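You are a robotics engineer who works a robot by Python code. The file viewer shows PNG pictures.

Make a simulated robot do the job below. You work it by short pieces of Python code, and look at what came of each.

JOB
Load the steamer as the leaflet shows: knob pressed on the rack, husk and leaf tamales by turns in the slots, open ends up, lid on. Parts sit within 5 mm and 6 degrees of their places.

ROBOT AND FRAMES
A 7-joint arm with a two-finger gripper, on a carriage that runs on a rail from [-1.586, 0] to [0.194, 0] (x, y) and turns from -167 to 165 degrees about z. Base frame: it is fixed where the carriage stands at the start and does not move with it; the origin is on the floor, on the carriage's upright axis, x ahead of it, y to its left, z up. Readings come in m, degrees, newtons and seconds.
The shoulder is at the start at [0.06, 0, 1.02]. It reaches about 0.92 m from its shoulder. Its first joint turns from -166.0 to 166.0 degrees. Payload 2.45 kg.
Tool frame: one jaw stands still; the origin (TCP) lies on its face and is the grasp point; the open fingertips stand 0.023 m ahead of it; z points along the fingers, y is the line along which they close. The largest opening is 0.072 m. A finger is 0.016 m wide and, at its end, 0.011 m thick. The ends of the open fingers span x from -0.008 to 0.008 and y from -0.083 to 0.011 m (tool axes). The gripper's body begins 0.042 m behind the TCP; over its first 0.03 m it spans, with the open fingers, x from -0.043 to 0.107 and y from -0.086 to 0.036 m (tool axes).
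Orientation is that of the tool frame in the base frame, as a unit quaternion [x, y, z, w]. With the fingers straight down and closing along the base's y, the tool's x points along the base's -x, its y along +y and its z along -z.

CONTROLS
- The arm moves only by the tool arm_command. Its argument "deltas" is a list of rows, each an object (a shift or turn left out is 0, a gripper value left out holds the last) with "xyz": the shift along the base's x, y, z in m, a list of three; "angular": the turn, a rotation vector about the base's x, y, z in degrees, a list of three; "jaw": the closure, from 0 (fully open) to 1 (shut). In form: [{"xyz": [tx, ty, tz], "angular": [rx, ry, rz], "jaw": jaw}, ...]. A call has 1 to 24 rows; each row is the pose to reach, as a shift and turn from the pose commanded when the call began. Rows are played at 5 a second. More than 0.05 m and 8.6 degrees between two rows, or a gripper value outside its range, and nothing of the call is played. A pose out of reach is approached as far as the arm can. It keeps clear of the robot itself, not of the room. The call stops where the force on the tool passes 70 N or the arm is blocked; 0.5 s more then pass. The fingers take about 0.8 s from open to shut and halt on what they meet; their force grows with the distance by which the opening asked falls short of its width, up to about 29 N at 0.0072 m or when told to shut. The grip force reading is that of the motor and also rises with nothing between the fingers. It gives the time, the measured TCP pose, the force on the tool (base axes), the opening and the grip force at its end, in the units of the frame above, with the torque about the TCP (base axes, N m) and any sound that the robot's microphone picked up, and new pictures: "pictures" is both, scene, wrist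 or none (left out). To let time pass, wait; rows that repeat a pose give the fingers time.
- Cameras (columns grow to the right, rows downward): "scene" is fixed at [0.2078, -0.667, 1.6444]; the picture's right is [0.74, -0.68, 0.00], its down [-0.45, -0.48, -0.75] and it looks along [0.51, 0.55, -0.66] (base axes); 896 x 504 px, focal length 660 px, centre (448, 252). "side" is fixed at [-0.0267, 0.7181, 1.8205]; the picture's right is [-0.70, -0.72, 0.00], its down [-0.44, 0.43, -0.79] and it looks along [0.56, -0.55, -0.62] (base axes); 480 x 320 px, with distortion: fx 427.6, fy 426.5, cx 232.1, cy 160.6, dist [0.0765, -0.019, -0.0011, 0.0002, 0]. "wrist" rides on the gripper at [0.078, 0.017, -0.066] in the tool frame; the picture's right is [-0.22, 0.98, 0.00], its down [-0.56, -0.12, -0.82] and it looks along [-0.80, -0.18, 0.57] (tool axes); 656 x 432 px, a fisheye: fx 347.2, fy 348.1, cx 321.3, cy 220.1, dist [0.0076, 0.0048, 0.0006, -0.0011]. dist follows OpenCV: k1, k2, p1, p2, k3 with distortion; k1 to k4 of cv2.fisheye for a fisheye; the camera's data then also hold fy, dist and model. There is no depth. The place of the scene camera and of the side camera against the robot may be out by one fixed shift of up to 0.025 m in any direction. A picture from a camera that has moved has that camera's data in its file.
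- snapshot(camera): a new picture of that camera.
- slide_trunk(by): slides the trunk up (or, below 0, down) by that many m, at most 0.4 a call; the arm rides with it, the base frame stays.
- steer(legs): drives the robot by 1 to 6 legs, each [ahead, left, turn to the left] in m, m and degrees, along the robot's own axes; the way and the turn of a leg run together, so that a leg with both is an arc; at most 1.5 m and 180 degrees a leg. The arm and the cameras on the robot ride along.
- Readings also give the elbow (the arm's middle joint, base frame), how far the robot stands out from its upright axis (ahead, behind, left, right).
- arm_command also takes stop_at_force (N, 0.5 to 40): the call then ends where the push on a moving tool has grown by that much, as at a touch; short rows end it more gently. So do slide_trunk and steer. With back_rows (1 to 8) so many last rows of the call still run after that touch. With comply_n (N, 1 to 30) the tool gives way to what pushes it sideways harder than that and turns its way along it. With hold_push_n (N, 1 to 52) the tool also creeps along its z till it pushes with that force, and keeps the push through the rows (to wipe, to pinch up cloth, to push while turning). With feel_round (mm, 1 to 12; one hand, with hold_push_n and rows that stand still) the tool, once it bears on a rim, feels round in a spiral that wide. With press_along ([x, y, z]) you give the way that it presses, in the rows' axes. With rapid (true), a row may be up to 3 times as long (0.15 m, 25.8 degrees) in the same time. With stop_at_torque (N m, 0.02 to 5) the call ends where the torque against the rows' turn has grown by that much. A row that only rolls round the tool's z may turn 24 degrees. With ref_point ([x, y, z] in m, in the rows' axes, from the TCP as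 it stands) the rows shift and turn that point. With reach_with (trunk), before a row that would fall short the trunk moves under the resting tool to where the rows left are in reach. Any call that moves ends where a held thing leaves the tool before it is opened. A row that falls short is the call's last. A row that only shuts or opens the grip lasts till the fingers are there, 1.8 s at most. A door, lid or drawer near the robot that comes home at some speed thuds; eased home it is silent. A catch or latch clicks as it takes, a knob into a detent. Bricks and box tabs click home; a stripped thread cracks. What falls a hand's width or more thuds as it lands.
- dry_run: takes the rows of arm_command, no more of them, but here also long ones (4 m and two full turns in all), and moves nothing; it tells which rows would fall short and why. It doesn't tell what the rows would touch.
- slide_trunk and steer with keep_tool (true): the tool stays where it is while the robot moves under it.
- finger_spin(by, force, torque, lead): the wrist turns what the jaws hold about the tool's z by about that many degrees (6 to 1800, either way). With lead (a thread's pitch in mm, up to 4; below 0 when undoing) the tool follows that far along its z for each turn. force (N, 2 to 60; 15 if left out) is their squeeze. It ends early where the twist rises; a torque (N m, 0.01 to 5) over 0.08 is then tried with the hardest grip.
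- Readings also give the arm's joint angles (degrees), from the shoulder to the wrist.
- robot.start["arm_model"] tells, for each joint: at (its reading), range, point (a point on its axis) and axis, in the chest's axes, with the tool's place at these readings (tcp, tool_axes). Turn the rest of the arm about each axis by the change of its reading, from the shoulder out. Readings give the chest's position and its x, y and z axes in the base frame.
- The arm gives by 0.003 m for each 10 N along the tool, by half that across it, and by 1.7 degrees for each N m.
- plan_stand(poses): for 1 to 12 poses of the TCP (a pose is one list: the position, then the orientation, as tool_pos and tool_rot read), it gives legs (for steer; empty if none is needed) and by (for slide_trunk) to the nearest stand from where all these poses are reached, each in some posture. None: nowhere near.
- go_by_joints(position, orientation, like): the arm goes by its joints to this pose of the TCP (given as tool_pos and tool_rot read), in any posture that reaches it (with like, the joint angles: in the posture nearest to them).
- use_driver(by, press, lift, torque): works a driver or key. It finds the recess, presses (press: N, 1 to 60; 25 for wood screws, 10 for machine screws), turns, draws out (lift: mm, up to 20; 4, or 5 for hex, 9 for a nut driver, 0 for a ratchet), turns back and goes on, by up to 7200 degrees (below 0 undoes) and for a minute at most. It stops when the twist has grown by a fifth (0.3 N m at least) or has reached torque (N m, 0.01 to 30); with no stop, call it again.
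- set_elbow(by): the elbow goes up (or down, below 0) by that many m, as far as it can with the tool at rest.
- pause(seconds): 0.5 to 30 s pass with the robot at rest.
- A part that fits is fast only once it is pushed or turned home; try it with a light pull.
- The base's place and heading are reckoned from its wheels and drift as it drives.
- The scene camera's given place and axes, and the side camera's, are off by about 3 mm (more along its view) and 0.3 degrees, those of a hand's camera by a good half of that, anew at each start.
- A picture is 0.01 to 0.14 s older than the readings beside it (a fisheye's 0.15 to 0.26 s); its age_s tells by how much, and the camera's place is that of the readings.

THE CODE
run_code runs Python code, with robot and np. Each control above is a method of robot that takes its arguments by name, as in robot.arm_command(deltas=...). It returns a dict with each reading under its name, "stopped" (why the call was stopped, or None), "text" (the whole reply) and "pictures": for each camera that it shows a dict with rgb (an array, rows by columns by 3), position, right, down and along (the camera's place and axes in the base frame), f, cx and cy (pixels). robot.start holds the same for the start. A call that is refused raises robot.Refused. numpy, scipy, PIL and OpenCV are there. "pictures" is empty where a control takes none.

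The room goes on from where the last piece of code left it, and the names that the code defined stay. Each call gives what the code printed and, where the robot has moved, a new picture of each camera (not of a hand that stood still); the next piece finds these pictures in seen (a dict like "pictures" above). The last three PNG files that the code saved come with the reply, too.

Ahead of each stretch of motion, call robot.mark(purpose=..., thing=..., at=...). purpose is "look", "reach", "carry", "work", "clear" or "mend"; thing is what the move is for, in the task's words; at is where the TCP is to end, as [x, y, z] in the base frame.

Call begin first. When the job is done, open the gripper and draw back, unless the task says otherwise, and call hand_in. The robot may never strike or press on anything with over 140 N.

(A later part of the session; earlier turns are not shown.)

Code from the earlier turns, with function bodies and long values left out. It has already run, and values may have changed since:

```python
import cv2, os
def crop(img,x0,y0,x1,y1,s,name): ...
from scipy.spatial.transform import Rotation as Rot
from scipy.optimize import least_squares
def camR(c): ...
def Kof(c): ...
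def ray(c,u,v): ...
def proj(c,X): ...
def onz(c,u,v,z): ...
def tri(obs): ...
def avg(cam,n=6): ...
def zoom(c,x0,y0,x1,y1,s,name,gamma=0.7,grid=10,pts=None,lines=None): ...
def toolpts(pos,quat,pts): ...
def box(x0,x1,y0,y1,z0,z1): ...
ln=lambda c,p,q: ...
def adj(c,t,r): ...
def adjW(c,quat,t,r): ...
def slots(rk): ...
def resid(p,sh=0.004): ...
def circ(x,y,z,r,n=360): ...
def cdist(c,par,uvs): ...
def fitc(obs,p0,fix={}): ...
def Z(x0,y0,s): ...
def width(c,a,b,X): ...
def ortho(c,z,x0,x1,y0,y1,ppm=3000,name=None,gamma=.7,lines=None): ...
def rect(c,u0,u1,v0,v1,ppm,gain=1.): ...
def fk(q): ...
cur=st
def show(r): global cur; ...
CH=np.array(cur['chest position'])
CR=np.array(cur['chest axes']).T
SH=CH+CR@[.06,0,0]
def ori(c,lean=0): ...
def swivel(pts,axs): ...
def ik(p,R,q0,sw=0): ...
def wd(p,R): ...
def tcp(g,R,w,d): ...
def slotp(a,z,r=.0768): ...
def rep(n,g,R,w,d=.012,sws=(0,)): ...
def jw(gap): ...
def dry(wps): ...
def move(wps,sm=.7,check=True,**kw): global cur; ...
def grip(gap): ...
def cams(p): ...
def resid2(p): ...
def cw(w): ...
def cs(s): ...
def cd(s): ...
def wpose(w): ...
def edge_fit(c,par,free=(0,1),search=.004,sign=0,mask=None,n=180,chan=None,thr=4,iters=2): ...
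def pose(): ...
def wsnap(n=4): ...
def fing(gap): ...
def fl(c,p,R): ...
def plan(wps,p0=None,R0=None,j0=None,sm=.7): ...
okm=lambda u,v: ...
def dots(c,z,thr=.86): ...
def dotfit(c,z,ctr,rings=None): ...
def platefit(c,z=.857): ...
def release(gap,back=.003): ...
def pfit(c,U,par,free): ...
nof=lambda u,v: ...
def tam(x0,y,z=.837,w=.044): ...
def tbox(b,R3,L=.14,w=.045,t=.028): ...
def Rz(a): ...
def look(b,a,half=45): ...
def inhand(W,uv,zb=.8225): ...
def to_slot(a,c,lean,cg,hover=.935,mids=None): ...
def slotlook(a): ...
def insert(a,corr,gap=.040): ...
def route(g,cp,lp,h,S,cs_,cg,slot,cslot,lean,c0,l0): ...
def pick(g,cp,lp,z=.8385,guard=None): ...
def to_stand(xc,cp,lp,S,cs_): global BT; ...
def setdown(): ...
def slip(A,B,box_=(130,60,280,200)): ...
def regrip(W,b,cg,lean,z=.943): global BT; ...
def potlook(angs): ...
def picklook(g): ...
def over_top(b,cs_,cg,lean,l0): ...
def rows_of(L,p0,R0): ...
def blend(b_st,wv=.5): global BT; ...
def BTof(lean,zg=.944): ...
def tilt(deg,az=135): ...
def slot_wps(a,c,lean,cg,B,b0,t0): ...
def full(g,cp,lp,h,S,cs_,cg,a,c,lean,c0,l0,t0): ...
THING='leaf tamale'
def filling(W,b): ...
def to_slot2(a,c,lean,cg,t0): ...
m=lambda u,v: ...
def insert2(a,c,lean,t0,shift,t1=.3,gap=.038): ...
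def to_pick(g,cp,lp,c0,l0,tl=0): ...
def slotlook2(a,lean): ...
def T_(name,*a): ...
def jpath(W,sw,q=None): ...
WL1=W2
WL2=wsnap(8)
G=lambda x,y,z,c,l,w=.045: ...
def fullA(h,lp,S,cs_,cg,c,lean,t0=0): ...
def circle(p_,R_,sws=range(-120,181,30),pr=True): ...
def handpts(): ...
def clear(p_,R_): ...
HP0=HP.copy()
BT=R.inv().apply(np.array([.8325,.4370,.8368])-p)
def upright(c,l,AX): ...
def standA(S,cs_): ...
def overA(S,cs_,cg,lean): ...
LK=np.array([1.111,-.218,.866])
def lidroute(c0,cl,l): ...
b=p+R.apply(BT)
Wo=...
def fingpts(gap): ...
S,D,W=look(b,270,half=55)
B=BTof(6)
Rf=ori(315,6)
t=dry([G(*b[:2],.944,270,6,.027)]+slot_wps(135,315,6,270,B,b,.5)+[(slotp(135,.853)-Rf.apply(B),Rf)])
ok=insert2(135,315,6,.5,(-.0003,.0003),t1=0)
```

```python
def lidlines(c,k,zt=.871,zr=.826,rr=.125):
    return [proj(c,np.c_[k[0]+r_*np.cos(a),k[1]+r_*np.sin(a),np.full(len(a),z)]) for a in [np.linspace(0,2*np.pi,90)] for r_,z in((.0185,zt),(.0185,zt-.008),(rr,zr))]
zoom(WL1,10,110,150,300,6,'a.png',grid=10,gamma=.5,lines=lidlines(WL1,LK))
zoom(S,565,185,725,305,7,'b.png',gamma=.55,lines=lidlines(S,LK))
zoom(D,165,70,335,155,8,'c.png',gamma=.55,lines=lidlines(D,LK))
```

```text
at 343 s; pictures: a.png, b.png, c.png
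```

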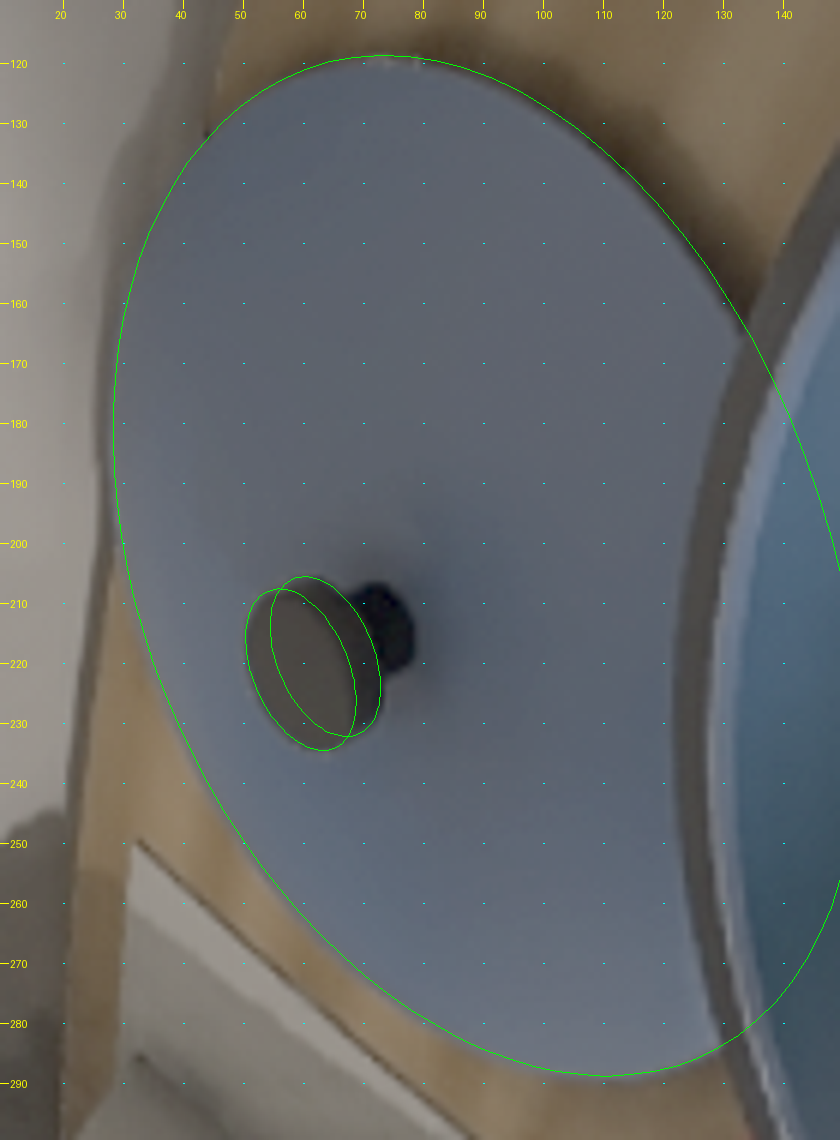

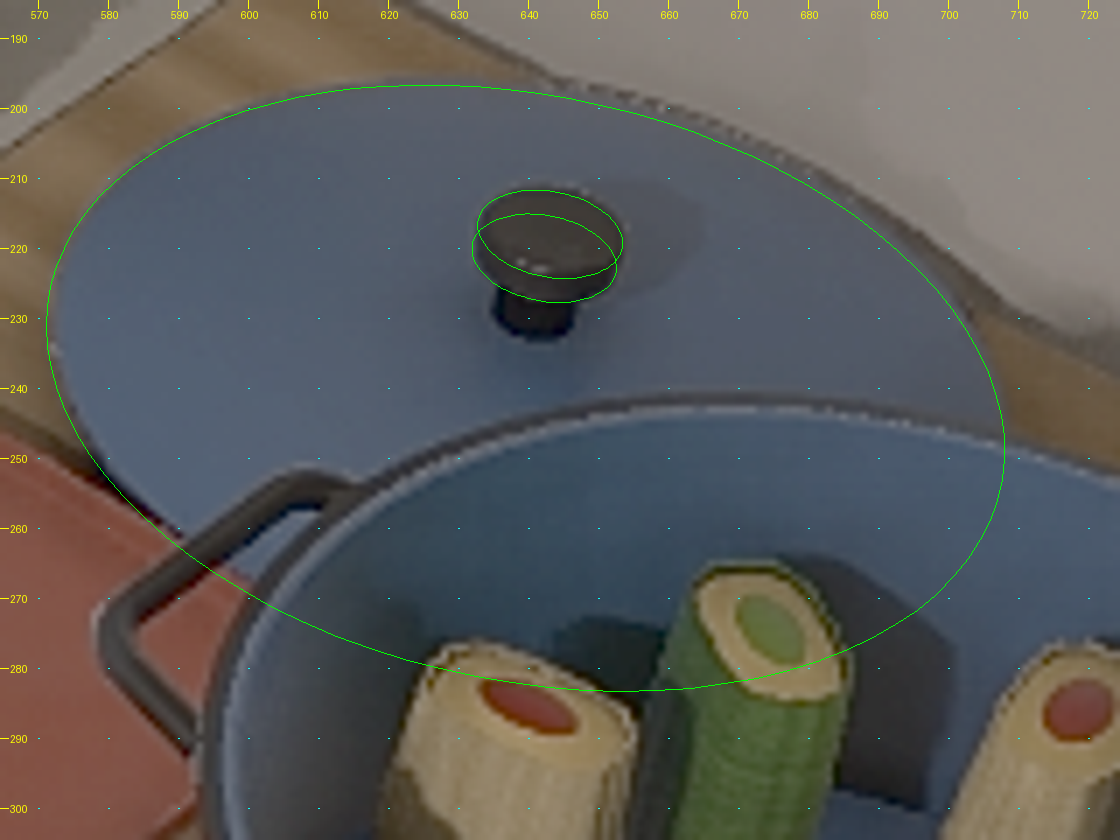

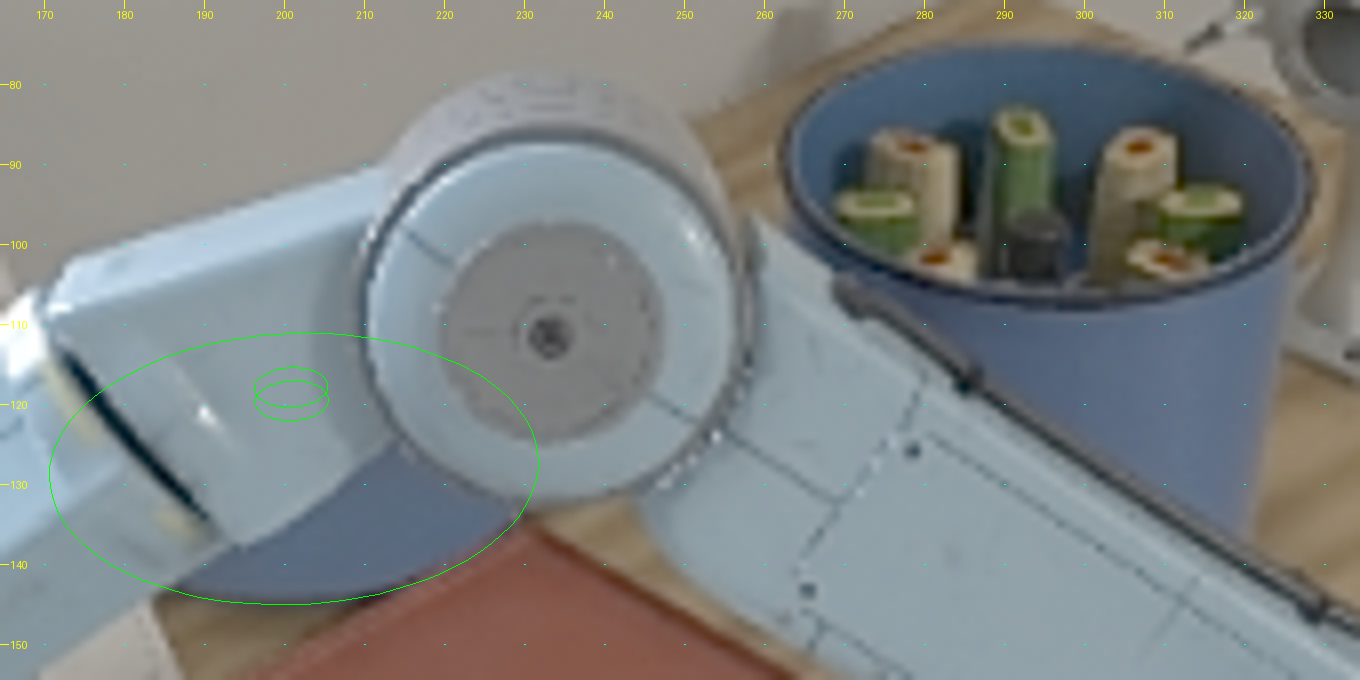

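```python
D=cd(avg('side')); zoom(D,165,70,335,155,8,'c.png',gamma=.55,lines=lidlines(D,LK,zr=.829))
print([onz(S,u,v,.995).round(3) for u,v in[(607,254),(580,274)]])
print(tri([(WL1,59.6,221),(S,643.4,217.4)]))
def potd(X):
    r_=np.hypot(X[:,0]-.830,X[:,1]+.4497); d1=np.hypot(np.maximum(r_-.126,0),np.maximum(X[:,2]-1.02,0))
    d2=np.linalg.norm(np.maximum(np.abs(X-[.83,-.31,.995])-[.04,.035,.01],0),axis=1); return np.minimum(d1,d2).min()
def elbow(p_,R_,sw):
    w=np.array(p_)+R_.apply([0,0,-.1816]); az=np.degrees(np.arctan2(w[1]-SH[1],w[0]-SH[0]))
    def f(q4):
        _,_,pts,axs=fk(np.r_[q4,0,60,0]); return np.r_[(CR@pts[5]+CH-w)*1000,(swivel(pts,axs)-sw+180)%360-180]
    s=least_squares(f,[-az-15+30*np.sin(np.radians(sw)),100-35*np.cos(np.radians(sw)),sw,70]); return CR@fk(np.r_[s.x,0,60,0])[2][4]+CH,w
Lp=lambda X,c,l,w=.037,d=.015:(tcp(X,ori(c,l),w,d),ori(c,l))
p,R=pose(); y=R.apply([0,1,0])
def lidway(cl,l):
    return [(p+y*.0045+[0,0,.003],R,None,.006),(p+y*.0048+[0,0,.036],R,None,.025),(p+y*.005+[.005,.005,.065],R,None,.03),Lp([.89,-.305,1.08],325,30)+(.056,),Lp([1.02,-.225,1.01],cl-3,l-10,.056),Lp(LK+[-.028,.008,.035],cl,l,.056)+(.058,.025)]
for cl,l in[(347,63),(342,64),(337,65)]:
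    Wp=lidway(cl,l)+[Lp(LK,cl,l,.041),Lp(LK+[0,0,.04],cl,l),Lp([1.085,-.235,1.085],cl,l),Lp([.83,-.45,1.09],cl-15,l),Lp([.83,-.45,1.05],cl-15,l)]
    print(cl,l,'wd',[round(float(wd(w[0],w[1])),3) for w in Wp[4:]],dry(Wp)[:200])
    for w in Wp[3:9]:
        print('   hand %.3f'%potd(w[0]+w[1].apply(HP0)),'forearm axis',[round(float(potd(np.linspace(*elbow(w[0],w[1],sw),20))),3) for sw in(0,40,80,110)])
```

```text
[array([ 0.856, -0.305,  0.995]), array([ 0.794, -0.305,  0.995])]
(array([ 1.1112, -0.2184,  0.8714]), array([0.0006, 0.0006]))
347 63 wd [0.642, 0.692, 0.727, 0.719, 0.693, 0.562, 0.558] every row is in reach
   hand 0.089 forearm axis [0.239, 0.239, 0.236, 0.187]
   hand 0.047 forearm axis [0.14, 0.14, 0.135, 0.105]
   hand 0.018 forearm axis [0.084, 0.074, 0.051, 0.053]
   hand 0.045 forearm axis [0.091, 0.081, 0.074, 0.078]
   hand 0.036 forearm axis [0.094, 0.082, 0.069, 0.069]
   hand 0.121 forearm axis [0.184, 0.184, 0.173, 0.138]
342 64 wd [0.638, 0.689, 0.724, 0.717, 0.69, 0.556, 0.552] every row is in reach
   hand 0.089 forearm axis [0.239, 0.239, 0.236, 0.187]
   hand 0.049 forearm axis [0.145, 0.145, 0.137, 0.105]
   hand 0.035 forearm axis [0.099, 0.087, 0.06, 0.064]
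   hand 0.052 forearm axis [0.106, 0.094, 0.083, 0.087]
   hand 0.048 forearm axis [0.108, 0.095, 0.078, 0.079]
   hand 0.124 forearm axis [0.188, 0.188, 0.173, 0.136]
337 65 wd [0.636, 0.687, 0.724, 0.717, 0.688, 0.551, 0.548] every row is in reach
   hand 0.089 forearm axis [0.239, 0.239, 0.236, 0.187]
   hand 0.053 forearm axis [0.152, 0.152, 0.139, 0.106]
   hand 0.051 forearm axis [0.115, 0.1, 0.07, 0.075]
   hand 0.065 forearm axis [0.12, 0.108, 0.093, 0.099]
   hand 0.063 forearm axis [0.122, 0.108, 0.088, 0.09]
   hand 0.129 forearm axis [0.193, 0.193, 0.174, 0.136]
at 343 s; pictures: scene, wrist, side, c.png
```

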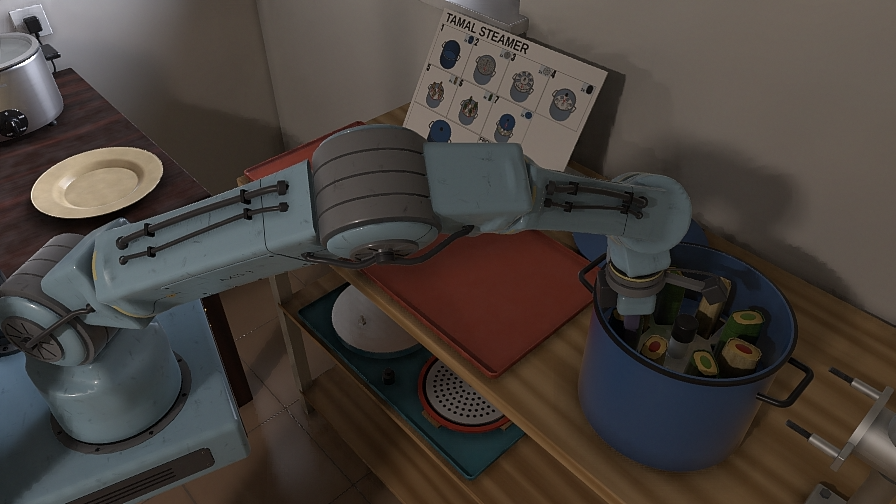

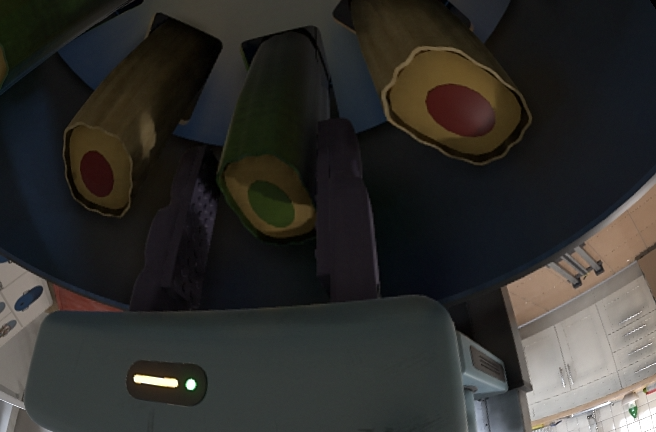

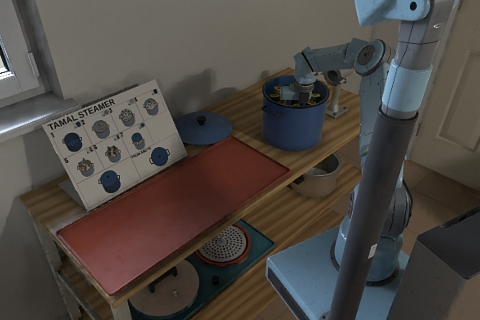

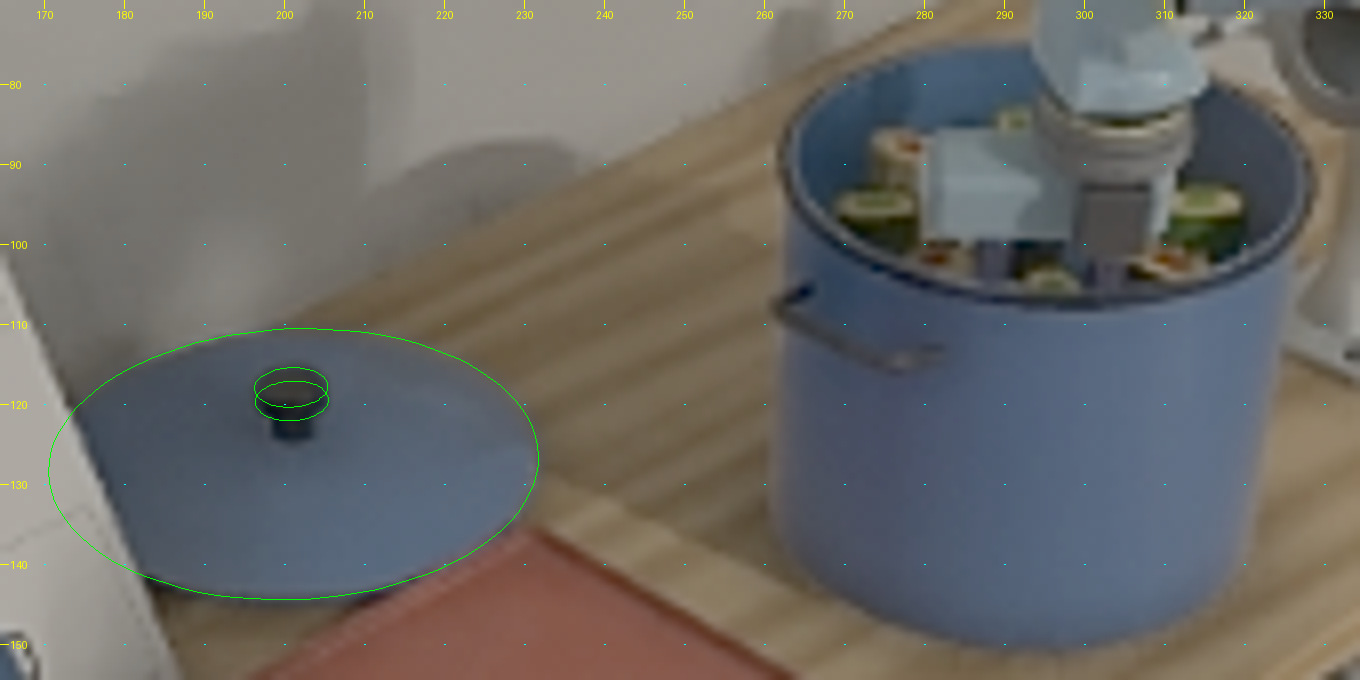

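```python
print(tri([(S,607,254),(D,261.5,108)]),tri([(S,580,274),(D,277.5,114.5)]))
LK=np.array([1.1112,-.2184,.8665]); Wp=lidway(337,65); Wp[-1]=Lp(LK+[-.018,.007,.038],337,65,.056)+(.058,.025)
robot.mark(purpose='reach',thing='lid',at=list(Lp(LK,337,65,.041)[0]))
r=move(Wp); WL3=wsnap(8); zoom(WL3,120,30,440,300,4,'a.png',grid=20,gamma=.5,lines=lidlines(WL3,LK,zt=.8714))
S=potlook([0,45,90,135,180,225,270,315]); D=cd(avg('side')); SF,DF=S,D
zoom(D,255,65,335,120,16,'b.png',gamma=.55,lines=[proj(D,tbox(slotp(a,.857),Rz(a))[1]) for a in range(0,360,45)])
```

```text
(array([ 0.8624, -0.3015,  0.9893]), array([0.0007, 0.0007])) (array([ 0.7916, -0.3057,  0.9944]), array([0.0024, 0.0024]))
{'stopped': None, 'clock': 347.4, 'tool_pos': [1.0723, -0.2342, 0.9112], 'tool_rot': [0.827, -0.17, 0.525, 0.11], 'wrist_force': [0.5, 0.1, -0.7], 'torque': [-0.02, 0.0, 0.02], 'finger_gap': 0.057, 'finger_force': 0.1, 'joint angles': [6.3, 80.4, 24.2, 48.1, -142.6, 25.5, -68.0], 'elbow': [0.6326, -0.1502, 1.1454], 'chest position': [0.1912, -0.0006, 1.1085]}
  > joints allow a turn about the tool's z of: [280.0, -170.0]
  rows 20 err mm [ 0.5  0.3 -1.1] deg [-0.15  0.22 -0.34]
at 347 s; pictures: scene, wrist, side, a.png, c.png, b.png
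```

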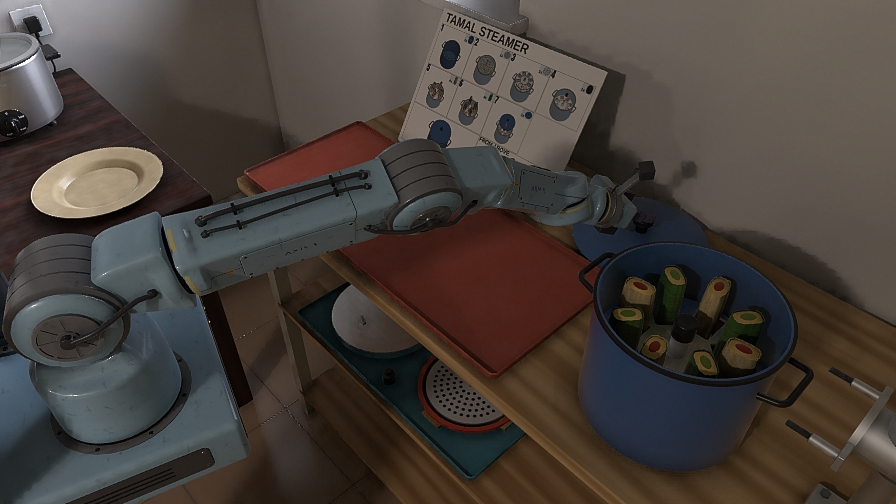

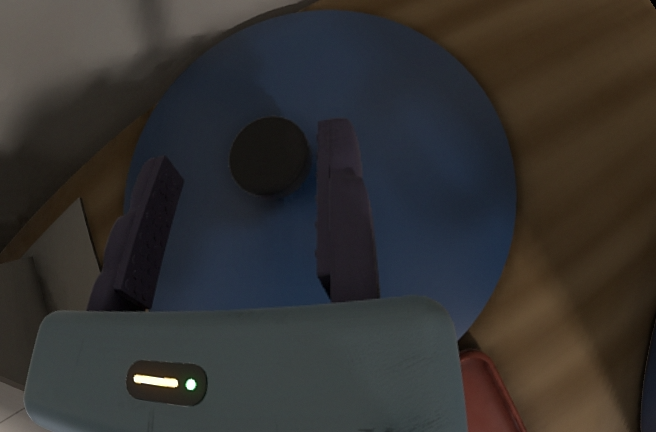

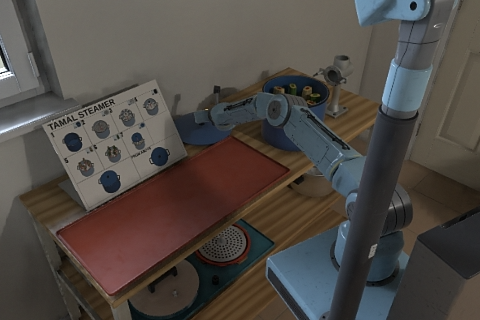

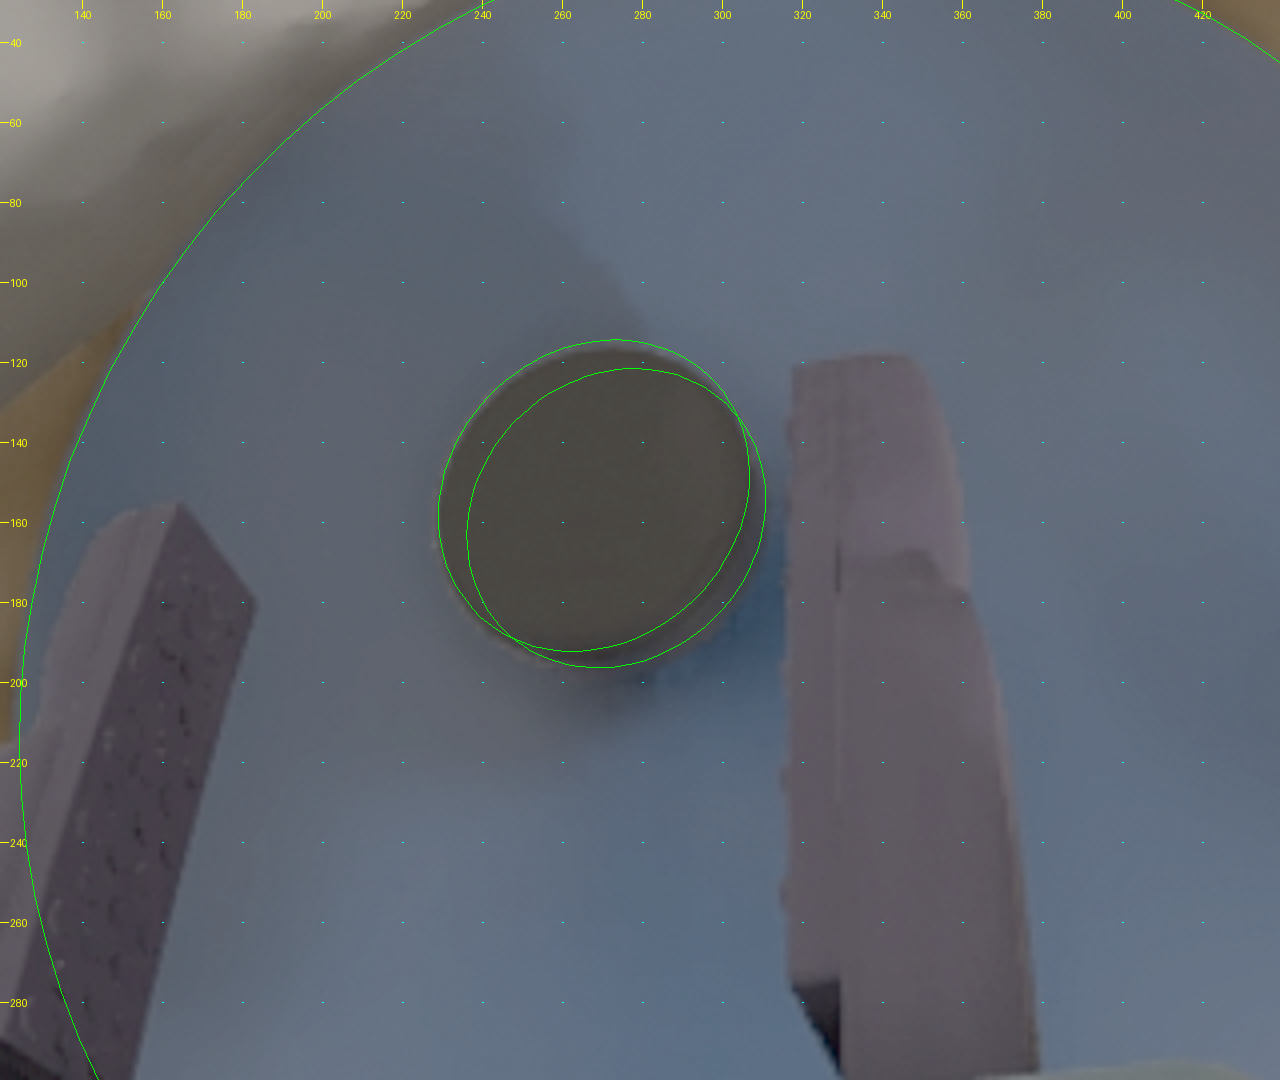

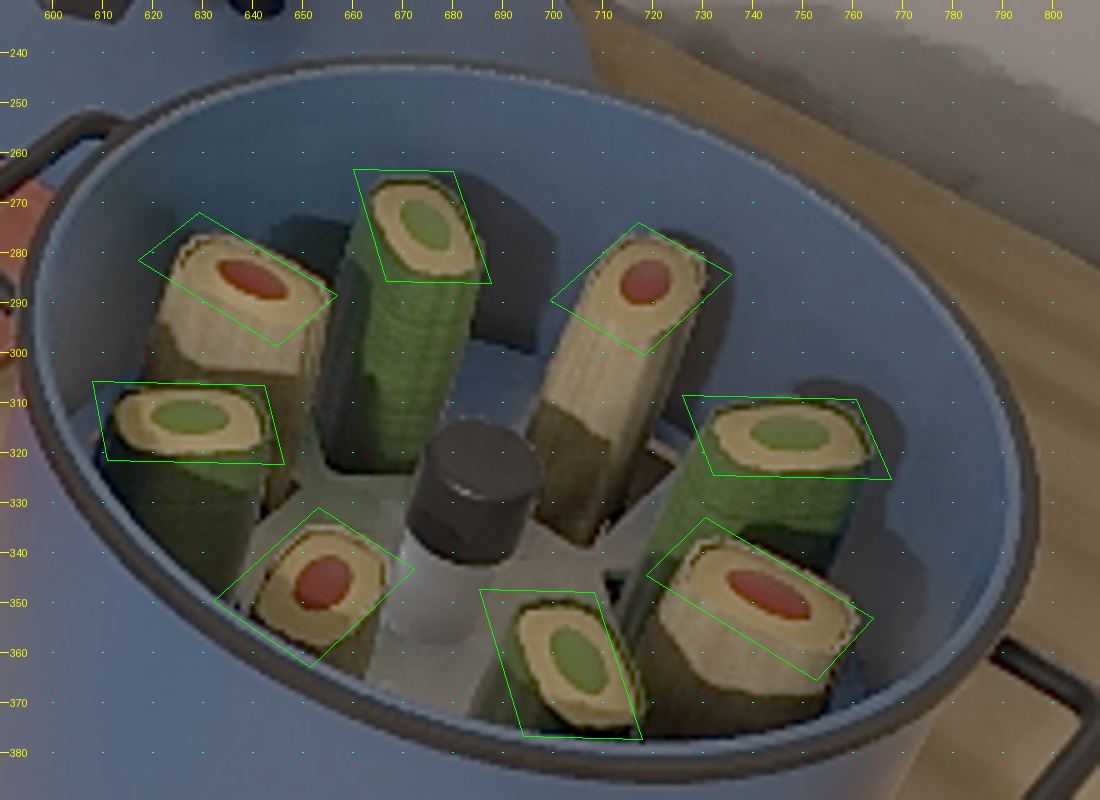

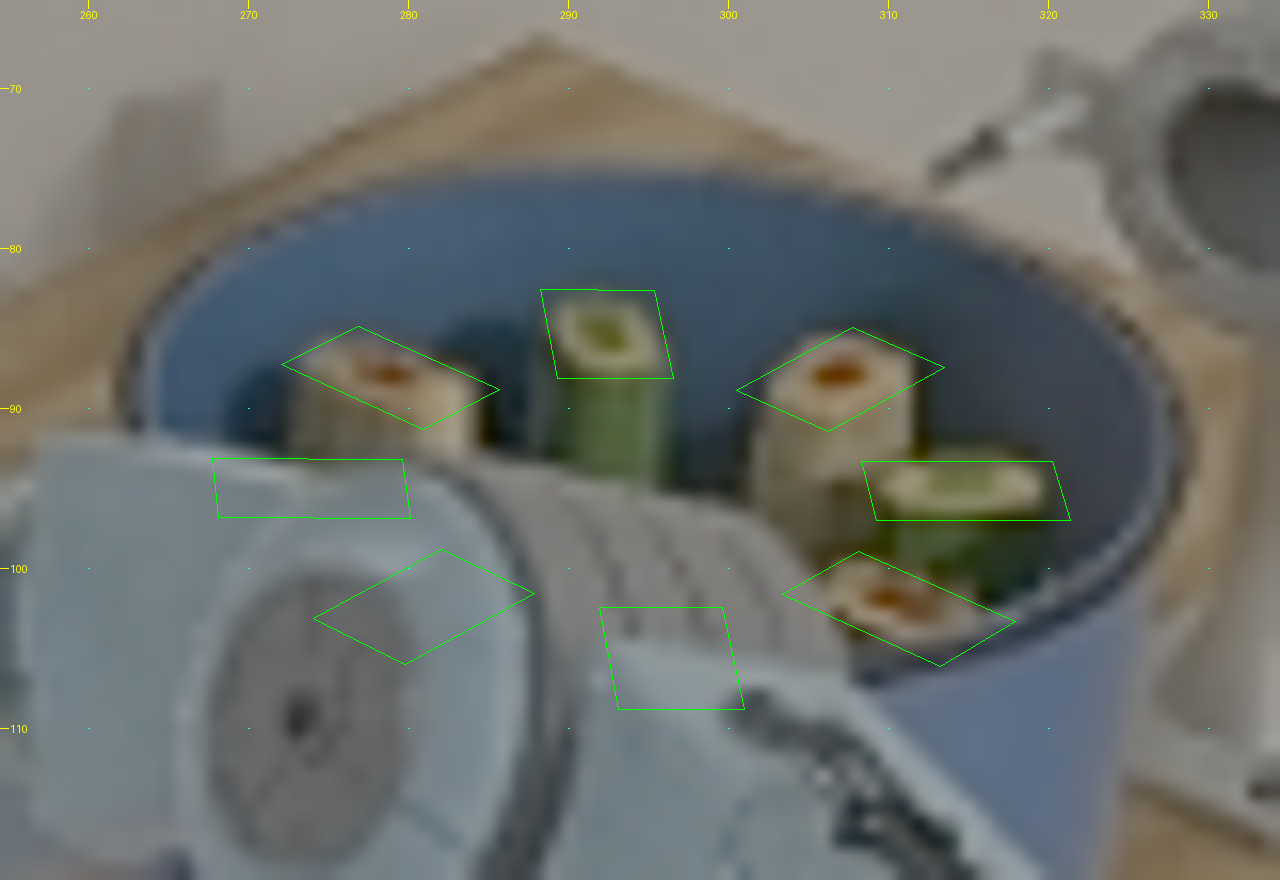

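```python
def fill_c(c,X,green,rad):
    u,v=proj(c,X)[0]; im=c['rgb'].astype(np.float32)+3; s=4; x0,y0=int(u)-rad,int(v)-rad
    sub=cv2.resize(im[y0:y0+2*rad+1,x0:x0+2*rad+1],None,fx=s,fy=s,interpolation=cv2.INTER_CUBIC); f=np.log(np.maximum(sub[...,0],1)/np.maximum(sub[...,1],1))
    n,lab,st,ce=cv2.connectedComponentsWithStats(((f<-.05) if green else (f>.6)).astype(np.uint8)); i=lab[int((v-y0+.5)*s),int((u-x0+.5)*s)]
    return (ce[i]+.5)/s-.5+[x0,y0],st[i,4]/s/s
for a in range(0,360,45):
    X=slotp(a+.2,.9955); uv,ar=fill_c(SF,X,a%90>0,14); print(a,uv.round(1),round(ar),((onz(SF,*uv,.9955)-X)*1000).round(1))
for a in(225,270):
    X=slotp(a+.2,.9955); o=[(c,*fill_c(c,X,a%90>0,r_)[0]) for c,r_ in((SF,14),(WL1,28),(WL2,40))]; T3,res=tri(o); print(a,((T3-X)*1000).round(1),res)
m_=lambda u,v: v<295 and not(u<190 and v>150) or (u>465 and v<345)
print('lid',edge_fit(WL3,[*LK[:2],.829,.125],(0,1,3),search=.006,sign=1,chan=[1,0,-1],thr=1,mask=m_)[::2])
print('knob',edge_fit(WL3,[*LK[:2],.8705,.018],(0,1,3),search=.003,sign=-1,chan=[1,0,-1],thr=1)[::2])
print('lid1',edge_fit(WL1,[*LK[:2],.829,.125],(0,1,3),search=.006,sign=1,chan=[1,0,-1],thr=1,mask=lambda u,v:u<120)[::2])
```

```text
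0 [718.6 286.2] 66 [3.7 0.3 0. ]
45 [674.6 274.6] 46 [ 2.8 -0.4  0. ]
90 [640.  285.5] 66 [ 4.  -2.5  0. ]
135 [627.5 313.1] 54 [3.4 1.3 0. ]
180 [654.  346.3] 94 [ 3.  -0.2  0. ]
225 [701.6 360.8] 647 [3.1 1.5 0. ]
270 [743.4 348.6] 93 [ 3.4 -1.   0. ]
315 [747.7 316.4] 56 [ 3.1 -0.2  0. ]
225 [ 0.8 -1.   2.2] [0.0019 0.0015 0.0004]
270 [ 0.1 -1.2  3.4] [0.0006 0.0003 0.0007]
lid (array([ 1.1102, -0.218 ,  0.829 ,  0.1235]), (102, 101, np.float64(0.01)))
knob (array([ 1.1107, -0.2179,  0.8705,  0.0192]), (180, 130, np.float64(0.22)))
lid1 (array([ 1.1095, -0.2189,  0.829 ,  0.1243]), (122, 61, np.float64(0.5)))
at 347 s; pictures: none, as the robot has not moved
```

```python
LK=np.array([1.1107,-.218,.8665])
r=move([Lp(LK+[-.003,.001,.014],337,65,.050)+(.056,.02),Lp(LK,337,65,.041)+(.052,.006)],stop_at_force=4)
if not r['stopped']: grip(.024)
WL4=wsnap(8); p,R=pose(); print(p+R.apply([0,-cur['finger_gap']/2,.015]))
zoom(WL4,0,0,656,432,2,'a.png',grid=20,gamma=.5,lines=lidlines(WL4,LK,zt=.8714,zr=.829,rr=.1235))
S=cs(avg('scene')); zoom(S,565,165,725,285,7,'b.png',gamma=.55,lines=lidlines(S,LK,zt=.8714,zr=.829,rr=.1235))
```

```text
{'stopped': None, 'clock': 349.9, 'tool_pos': [1.092, -0.2337, 0.8746], 'tool_rot': [0.825, -0.167, 0.529, 0.106], 'wrist_force': [0.8, 0.1, -0.4], 'torque': [0.0, 0.0, -0.01], 'finger_gap': 0.0508, 'finger_force': 0.0, 'joint angles': [2.4, 90.1, 21.3, 30.2, -127.1, 18.0, -78.5], 'elbow': [0.6394, -0.1265, 1.0704], 'chest position': [0.191, -0.0006, 1.1085]}
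  > joints allow a turn about the tool's z of: [290.0, -190.0]
  rows 8 err mm [0.3 0.3 0.6] deg [-0.05 -0.32  0.19]
{'stopped': None, 'clock': 350.6, 'tool_pos': [1.0921, -0.2332, 0.8746], 'tool_rot': [0.825, -0.168, 0.529, 0.106], 'wrist_force': [0.1, 2.2, 1.2], 'torque': [-0.01, 0.03, 0.0], 'finger_gap': 0.0368, 'finger_force': 29.1, 'joint angles': [2.4, 90.1, 21.4, 30.2, -127.1, 18.1, -78.5], 'elbow': [0.6404, -0.126, 1.0708], 'chest position': [0.1911, -0.0005, 1.1085]}
  > mean force: [-0.3, 0.75, 0.1]
  > joints allow a turn about the tool's z of: [290.0, -190.0]
[ 1.1106 -0.2188  0.8668]
at 351 s; pictures: scene, wrist, side, a.png, b.png
```

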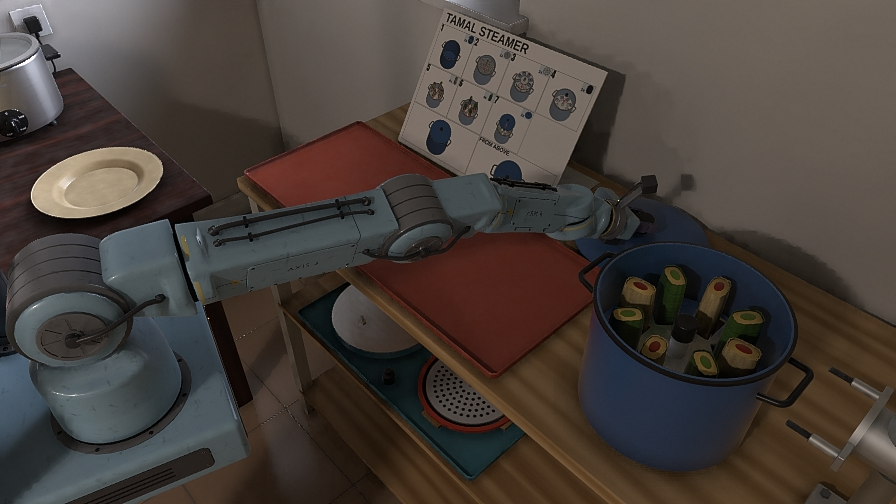

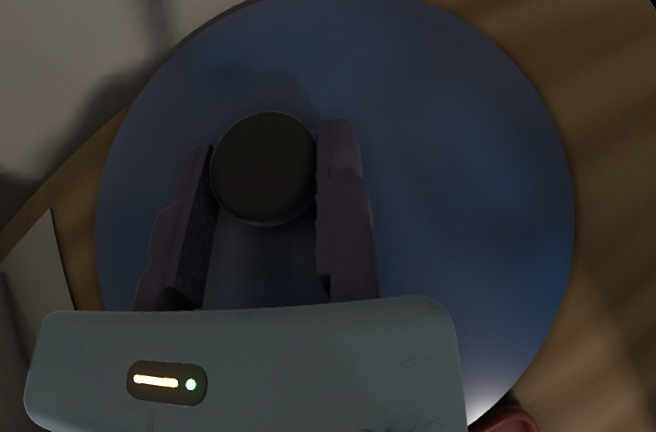

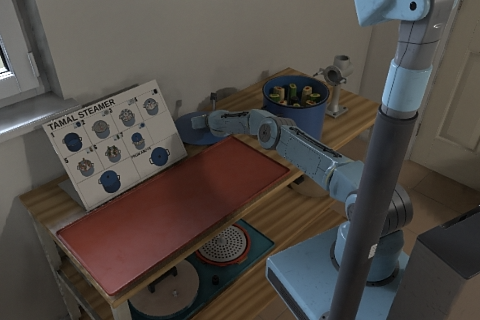

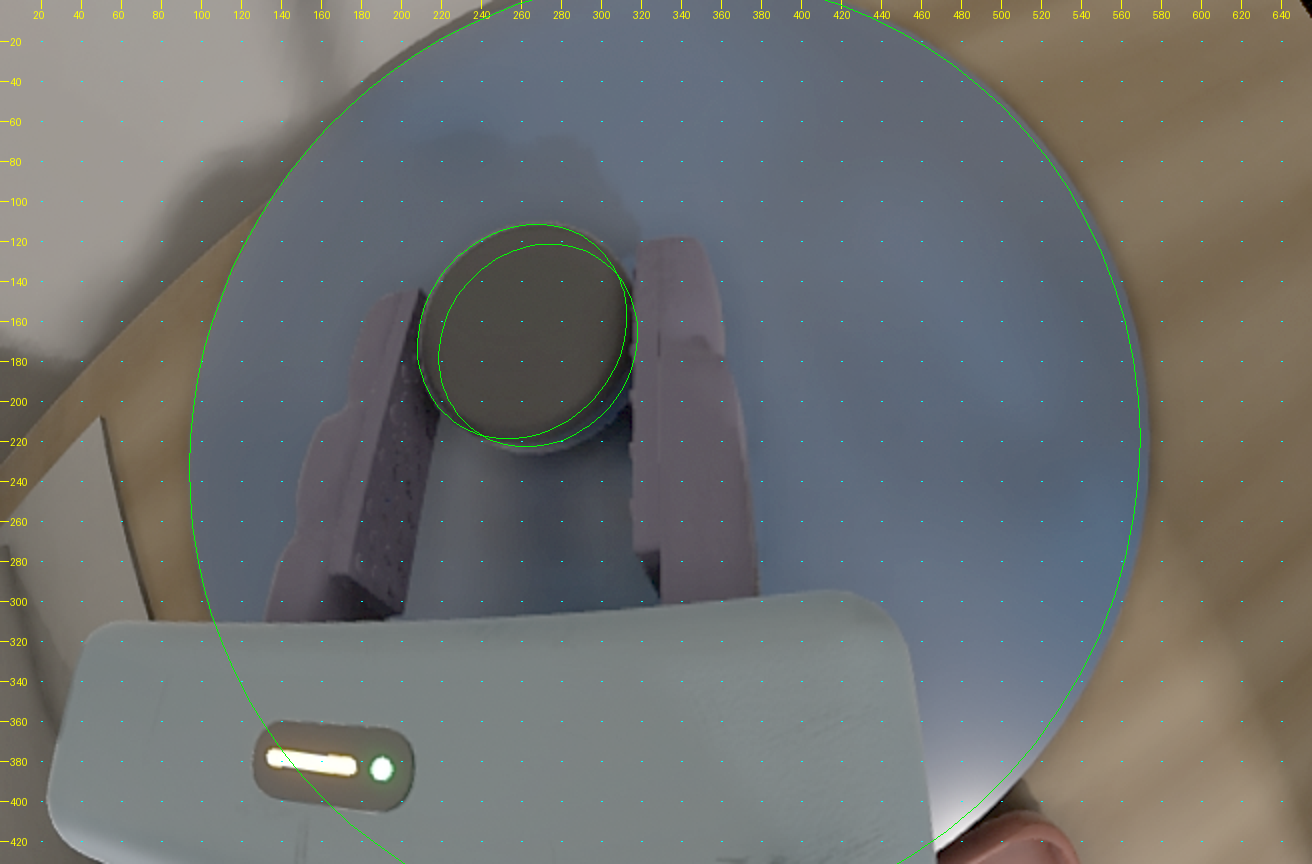

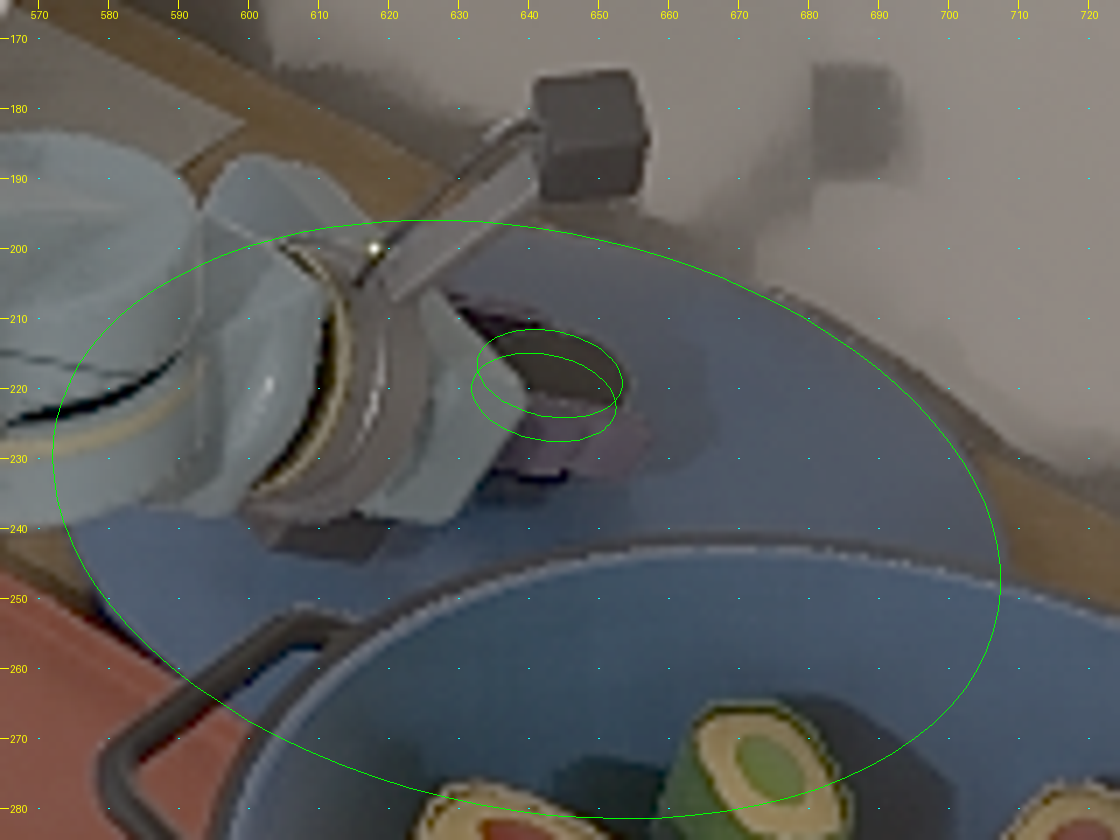

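```python
ml=lambda u,v: (v<290 and not(150<u<385 and v>100)) or u>475
f4=edge_fit(WL4,[*LK[:2],.829,.124],(0,1,3),search=.006,sign=1,chan=[1,0,-1],thr=1,mask=ml); print(f4[::2])
p,R=pose(); LB=R.inv().apply(np.array([*(.5*f4[0][:2]+.5*np.array([1.1106,-.2188])),.829])-p); LN=R.inv().apply([0,0,1]); RL=R; print(LB,LN)
RIM=np.array([.8300,-.4500,0]); Lq=lambda X,dc:(np.array(X)-(Rot.from_euler('z',dc,degrees=True)*RL).apply(LB),Rot.from_euler('z',dc,degrees=True)*RL)
Wp=[(p+[0,0,.03],R,None,.015),Lq([1.098,-.226,.97],-1),Lq([1.06,-.26,1.07],-3),Lq([.87,-.42,1.07],-11),Lq(RIM+[0,0,1.058],-12)+(None,.025),Lq(RIM+[0,0,1.040],-12)+(None,.012)]
t=dry(Wp+[Lq(RIM+[0,0,1.01],-12),Lq(RIM+[-.06,.04,1.1],-12)]); print(t); assert 'every row' in t
robot.mark(purpose='carry',thing='lid',at=list(Lq(RIM+[0,0,1.021],-12)[0]))
r=move(Wp); WL5=wsnap(8); p,R=pose(); C=p+R.apply(LB); print(C,R.apply(LN))
S=cs(avg('scene')); D=cd(avg('side'))
zoom(WL5,0,0,656,432,2,'a.png',grid=20,gamma=.5,lines=lidlines(WL5,C,zt=C[2]+.0424,zr=C[2],rr=.124))
zoom(S,570,205,830,415,5,'b.png',gamma=.55,lines=lidlines(S,C,zt=C[2]+.0424,zr=C[2],rr=.124)[2:])
zoom(D,250,55,340,120,14,'c.png',gamma=.55)
```

```text
(array([ 1.1095, -0.2188,  0.829 ,  0.1247]), (99, 97, np.float64(0.01)))
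[-0.0345 -0.0181  0.0303] [ 0.9086 -0.0027 -0.4176]
every row is in reach
{'stopped': None, 'clock': 355.3, 'tool_pos': [0.811, -0.4621, 1.086], 'tool_rot': [0.805, -0.254, 0.513, 0.158], 'wrist_force': [-0.7, -0.8, -4.6], 'torque': [-0.01, 0.12, 0.04], 'finger_gap': 0.0368, 'finger_force': 28.6, 'joint angles': [51.4, 51.5, 43.4, 94.4, -161.1, 31.6, -62.4], 'elbow': [0.4035, -0.3144, 1.3358], 'chest position': [0.1922, -0.0003, 1.1095]}
  > joints allow a turn about the tool's z of: [310.0, -110.0]
  rows 21 err mm [ 0.7 -1.9  0.2] deg [0.35 0.24 0.09]
[ 0.8305 -0.4516  1.0401] [ 0.0042 -0.0061  1.    ]
Traceback (most recent call last):
  File "code110", line 9, in <module>
    S=cs(avg('scene')); D=cd(avg('side'))
  File "code14", line 32, in cs
    def cs(s): return dict(C['S'],rgb=s['rgb'])
                           ~^^^^^
IndexError: only integers, slices (`:`), ellipsis (`...`), numpy.newaxis (`None`) and integer or boolean arrays are valid indices
at 355 s; pictures: scene, wrist, side
```

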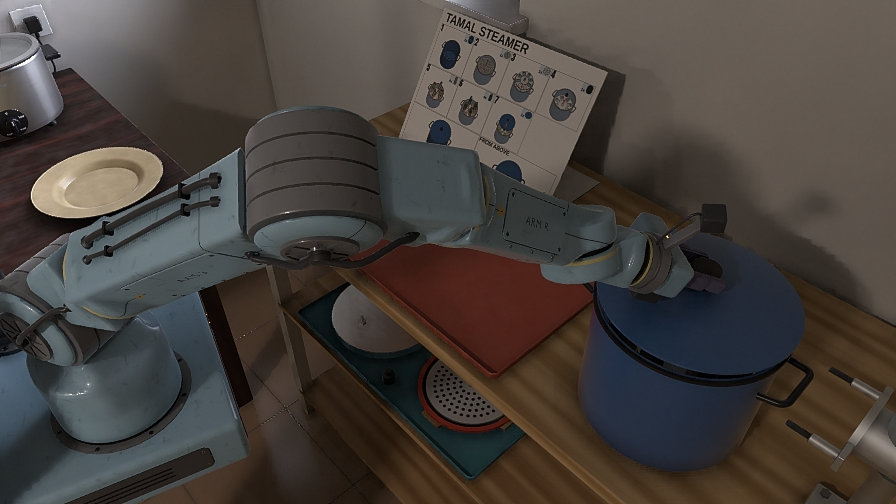

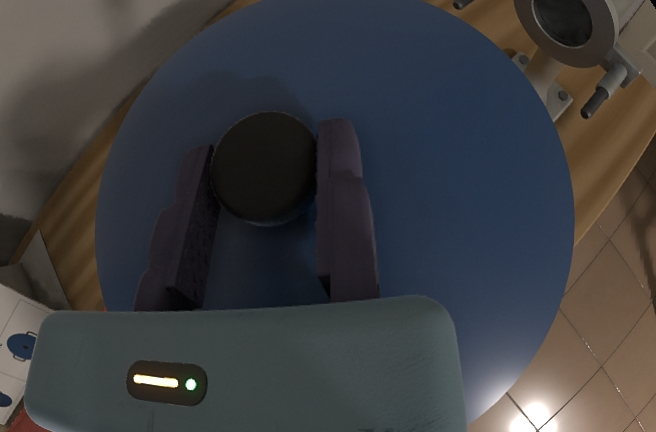

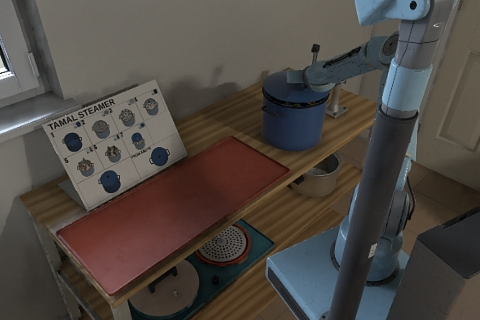

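```python
LC=C.copy(); C={'S':SF,'D':DF}
cs=lambda s:dict(SF,rgb=s['rgb']); cd=lambda s:dict(DF,rgb=s['rgb'])
S=cs(avg('scene')); D=cd(avg('side'))
print('lid in wrist',edge_fit(WL5,[*LC,.1247],(0,1,3),search=.006,sign=1,chan=[1,0,-1],thr=1,mask=ml)[::2],LC)
print('rim in scene',edge_fit(SF,[.83,-.45,1.0185,.125],(0,1,3),search=.004,sign=1,thr=1)[::2])
zoom(S,570,205,830,415,5,'b.png',gamma=.55,lines=lidlines(S,LC,zr=LC[2],rr=.1247)[2:])
zoom(SF,570,205,830,415,5,'a.png',gamma=.55,lines=lidlines(S,RIM,zr=1.0185,rr=.1247)[2:])
zoom(D,250,55,340,120,14,'c.png',gamma=.55,lines=lidlines(D,LC,zr=LC[2],rr=.1247)[2:]+lidlines(D,RIM,zr=1.0185,rr=.1247)[2:])
```

```text
lid in wrist (array([ 0.8297, -0.451 ,  1.0401,  0.1246]), (99, 97, np.float64(0.01))) [ 0.8305 -0.4516  1.0401]
rim in scene (array([ 0.8307, -0.4519,  1.0185,  0.1262]), (177, 85, np.float64(0.55)))
at 355 s; pictures: b.png, a.png, c.png
```

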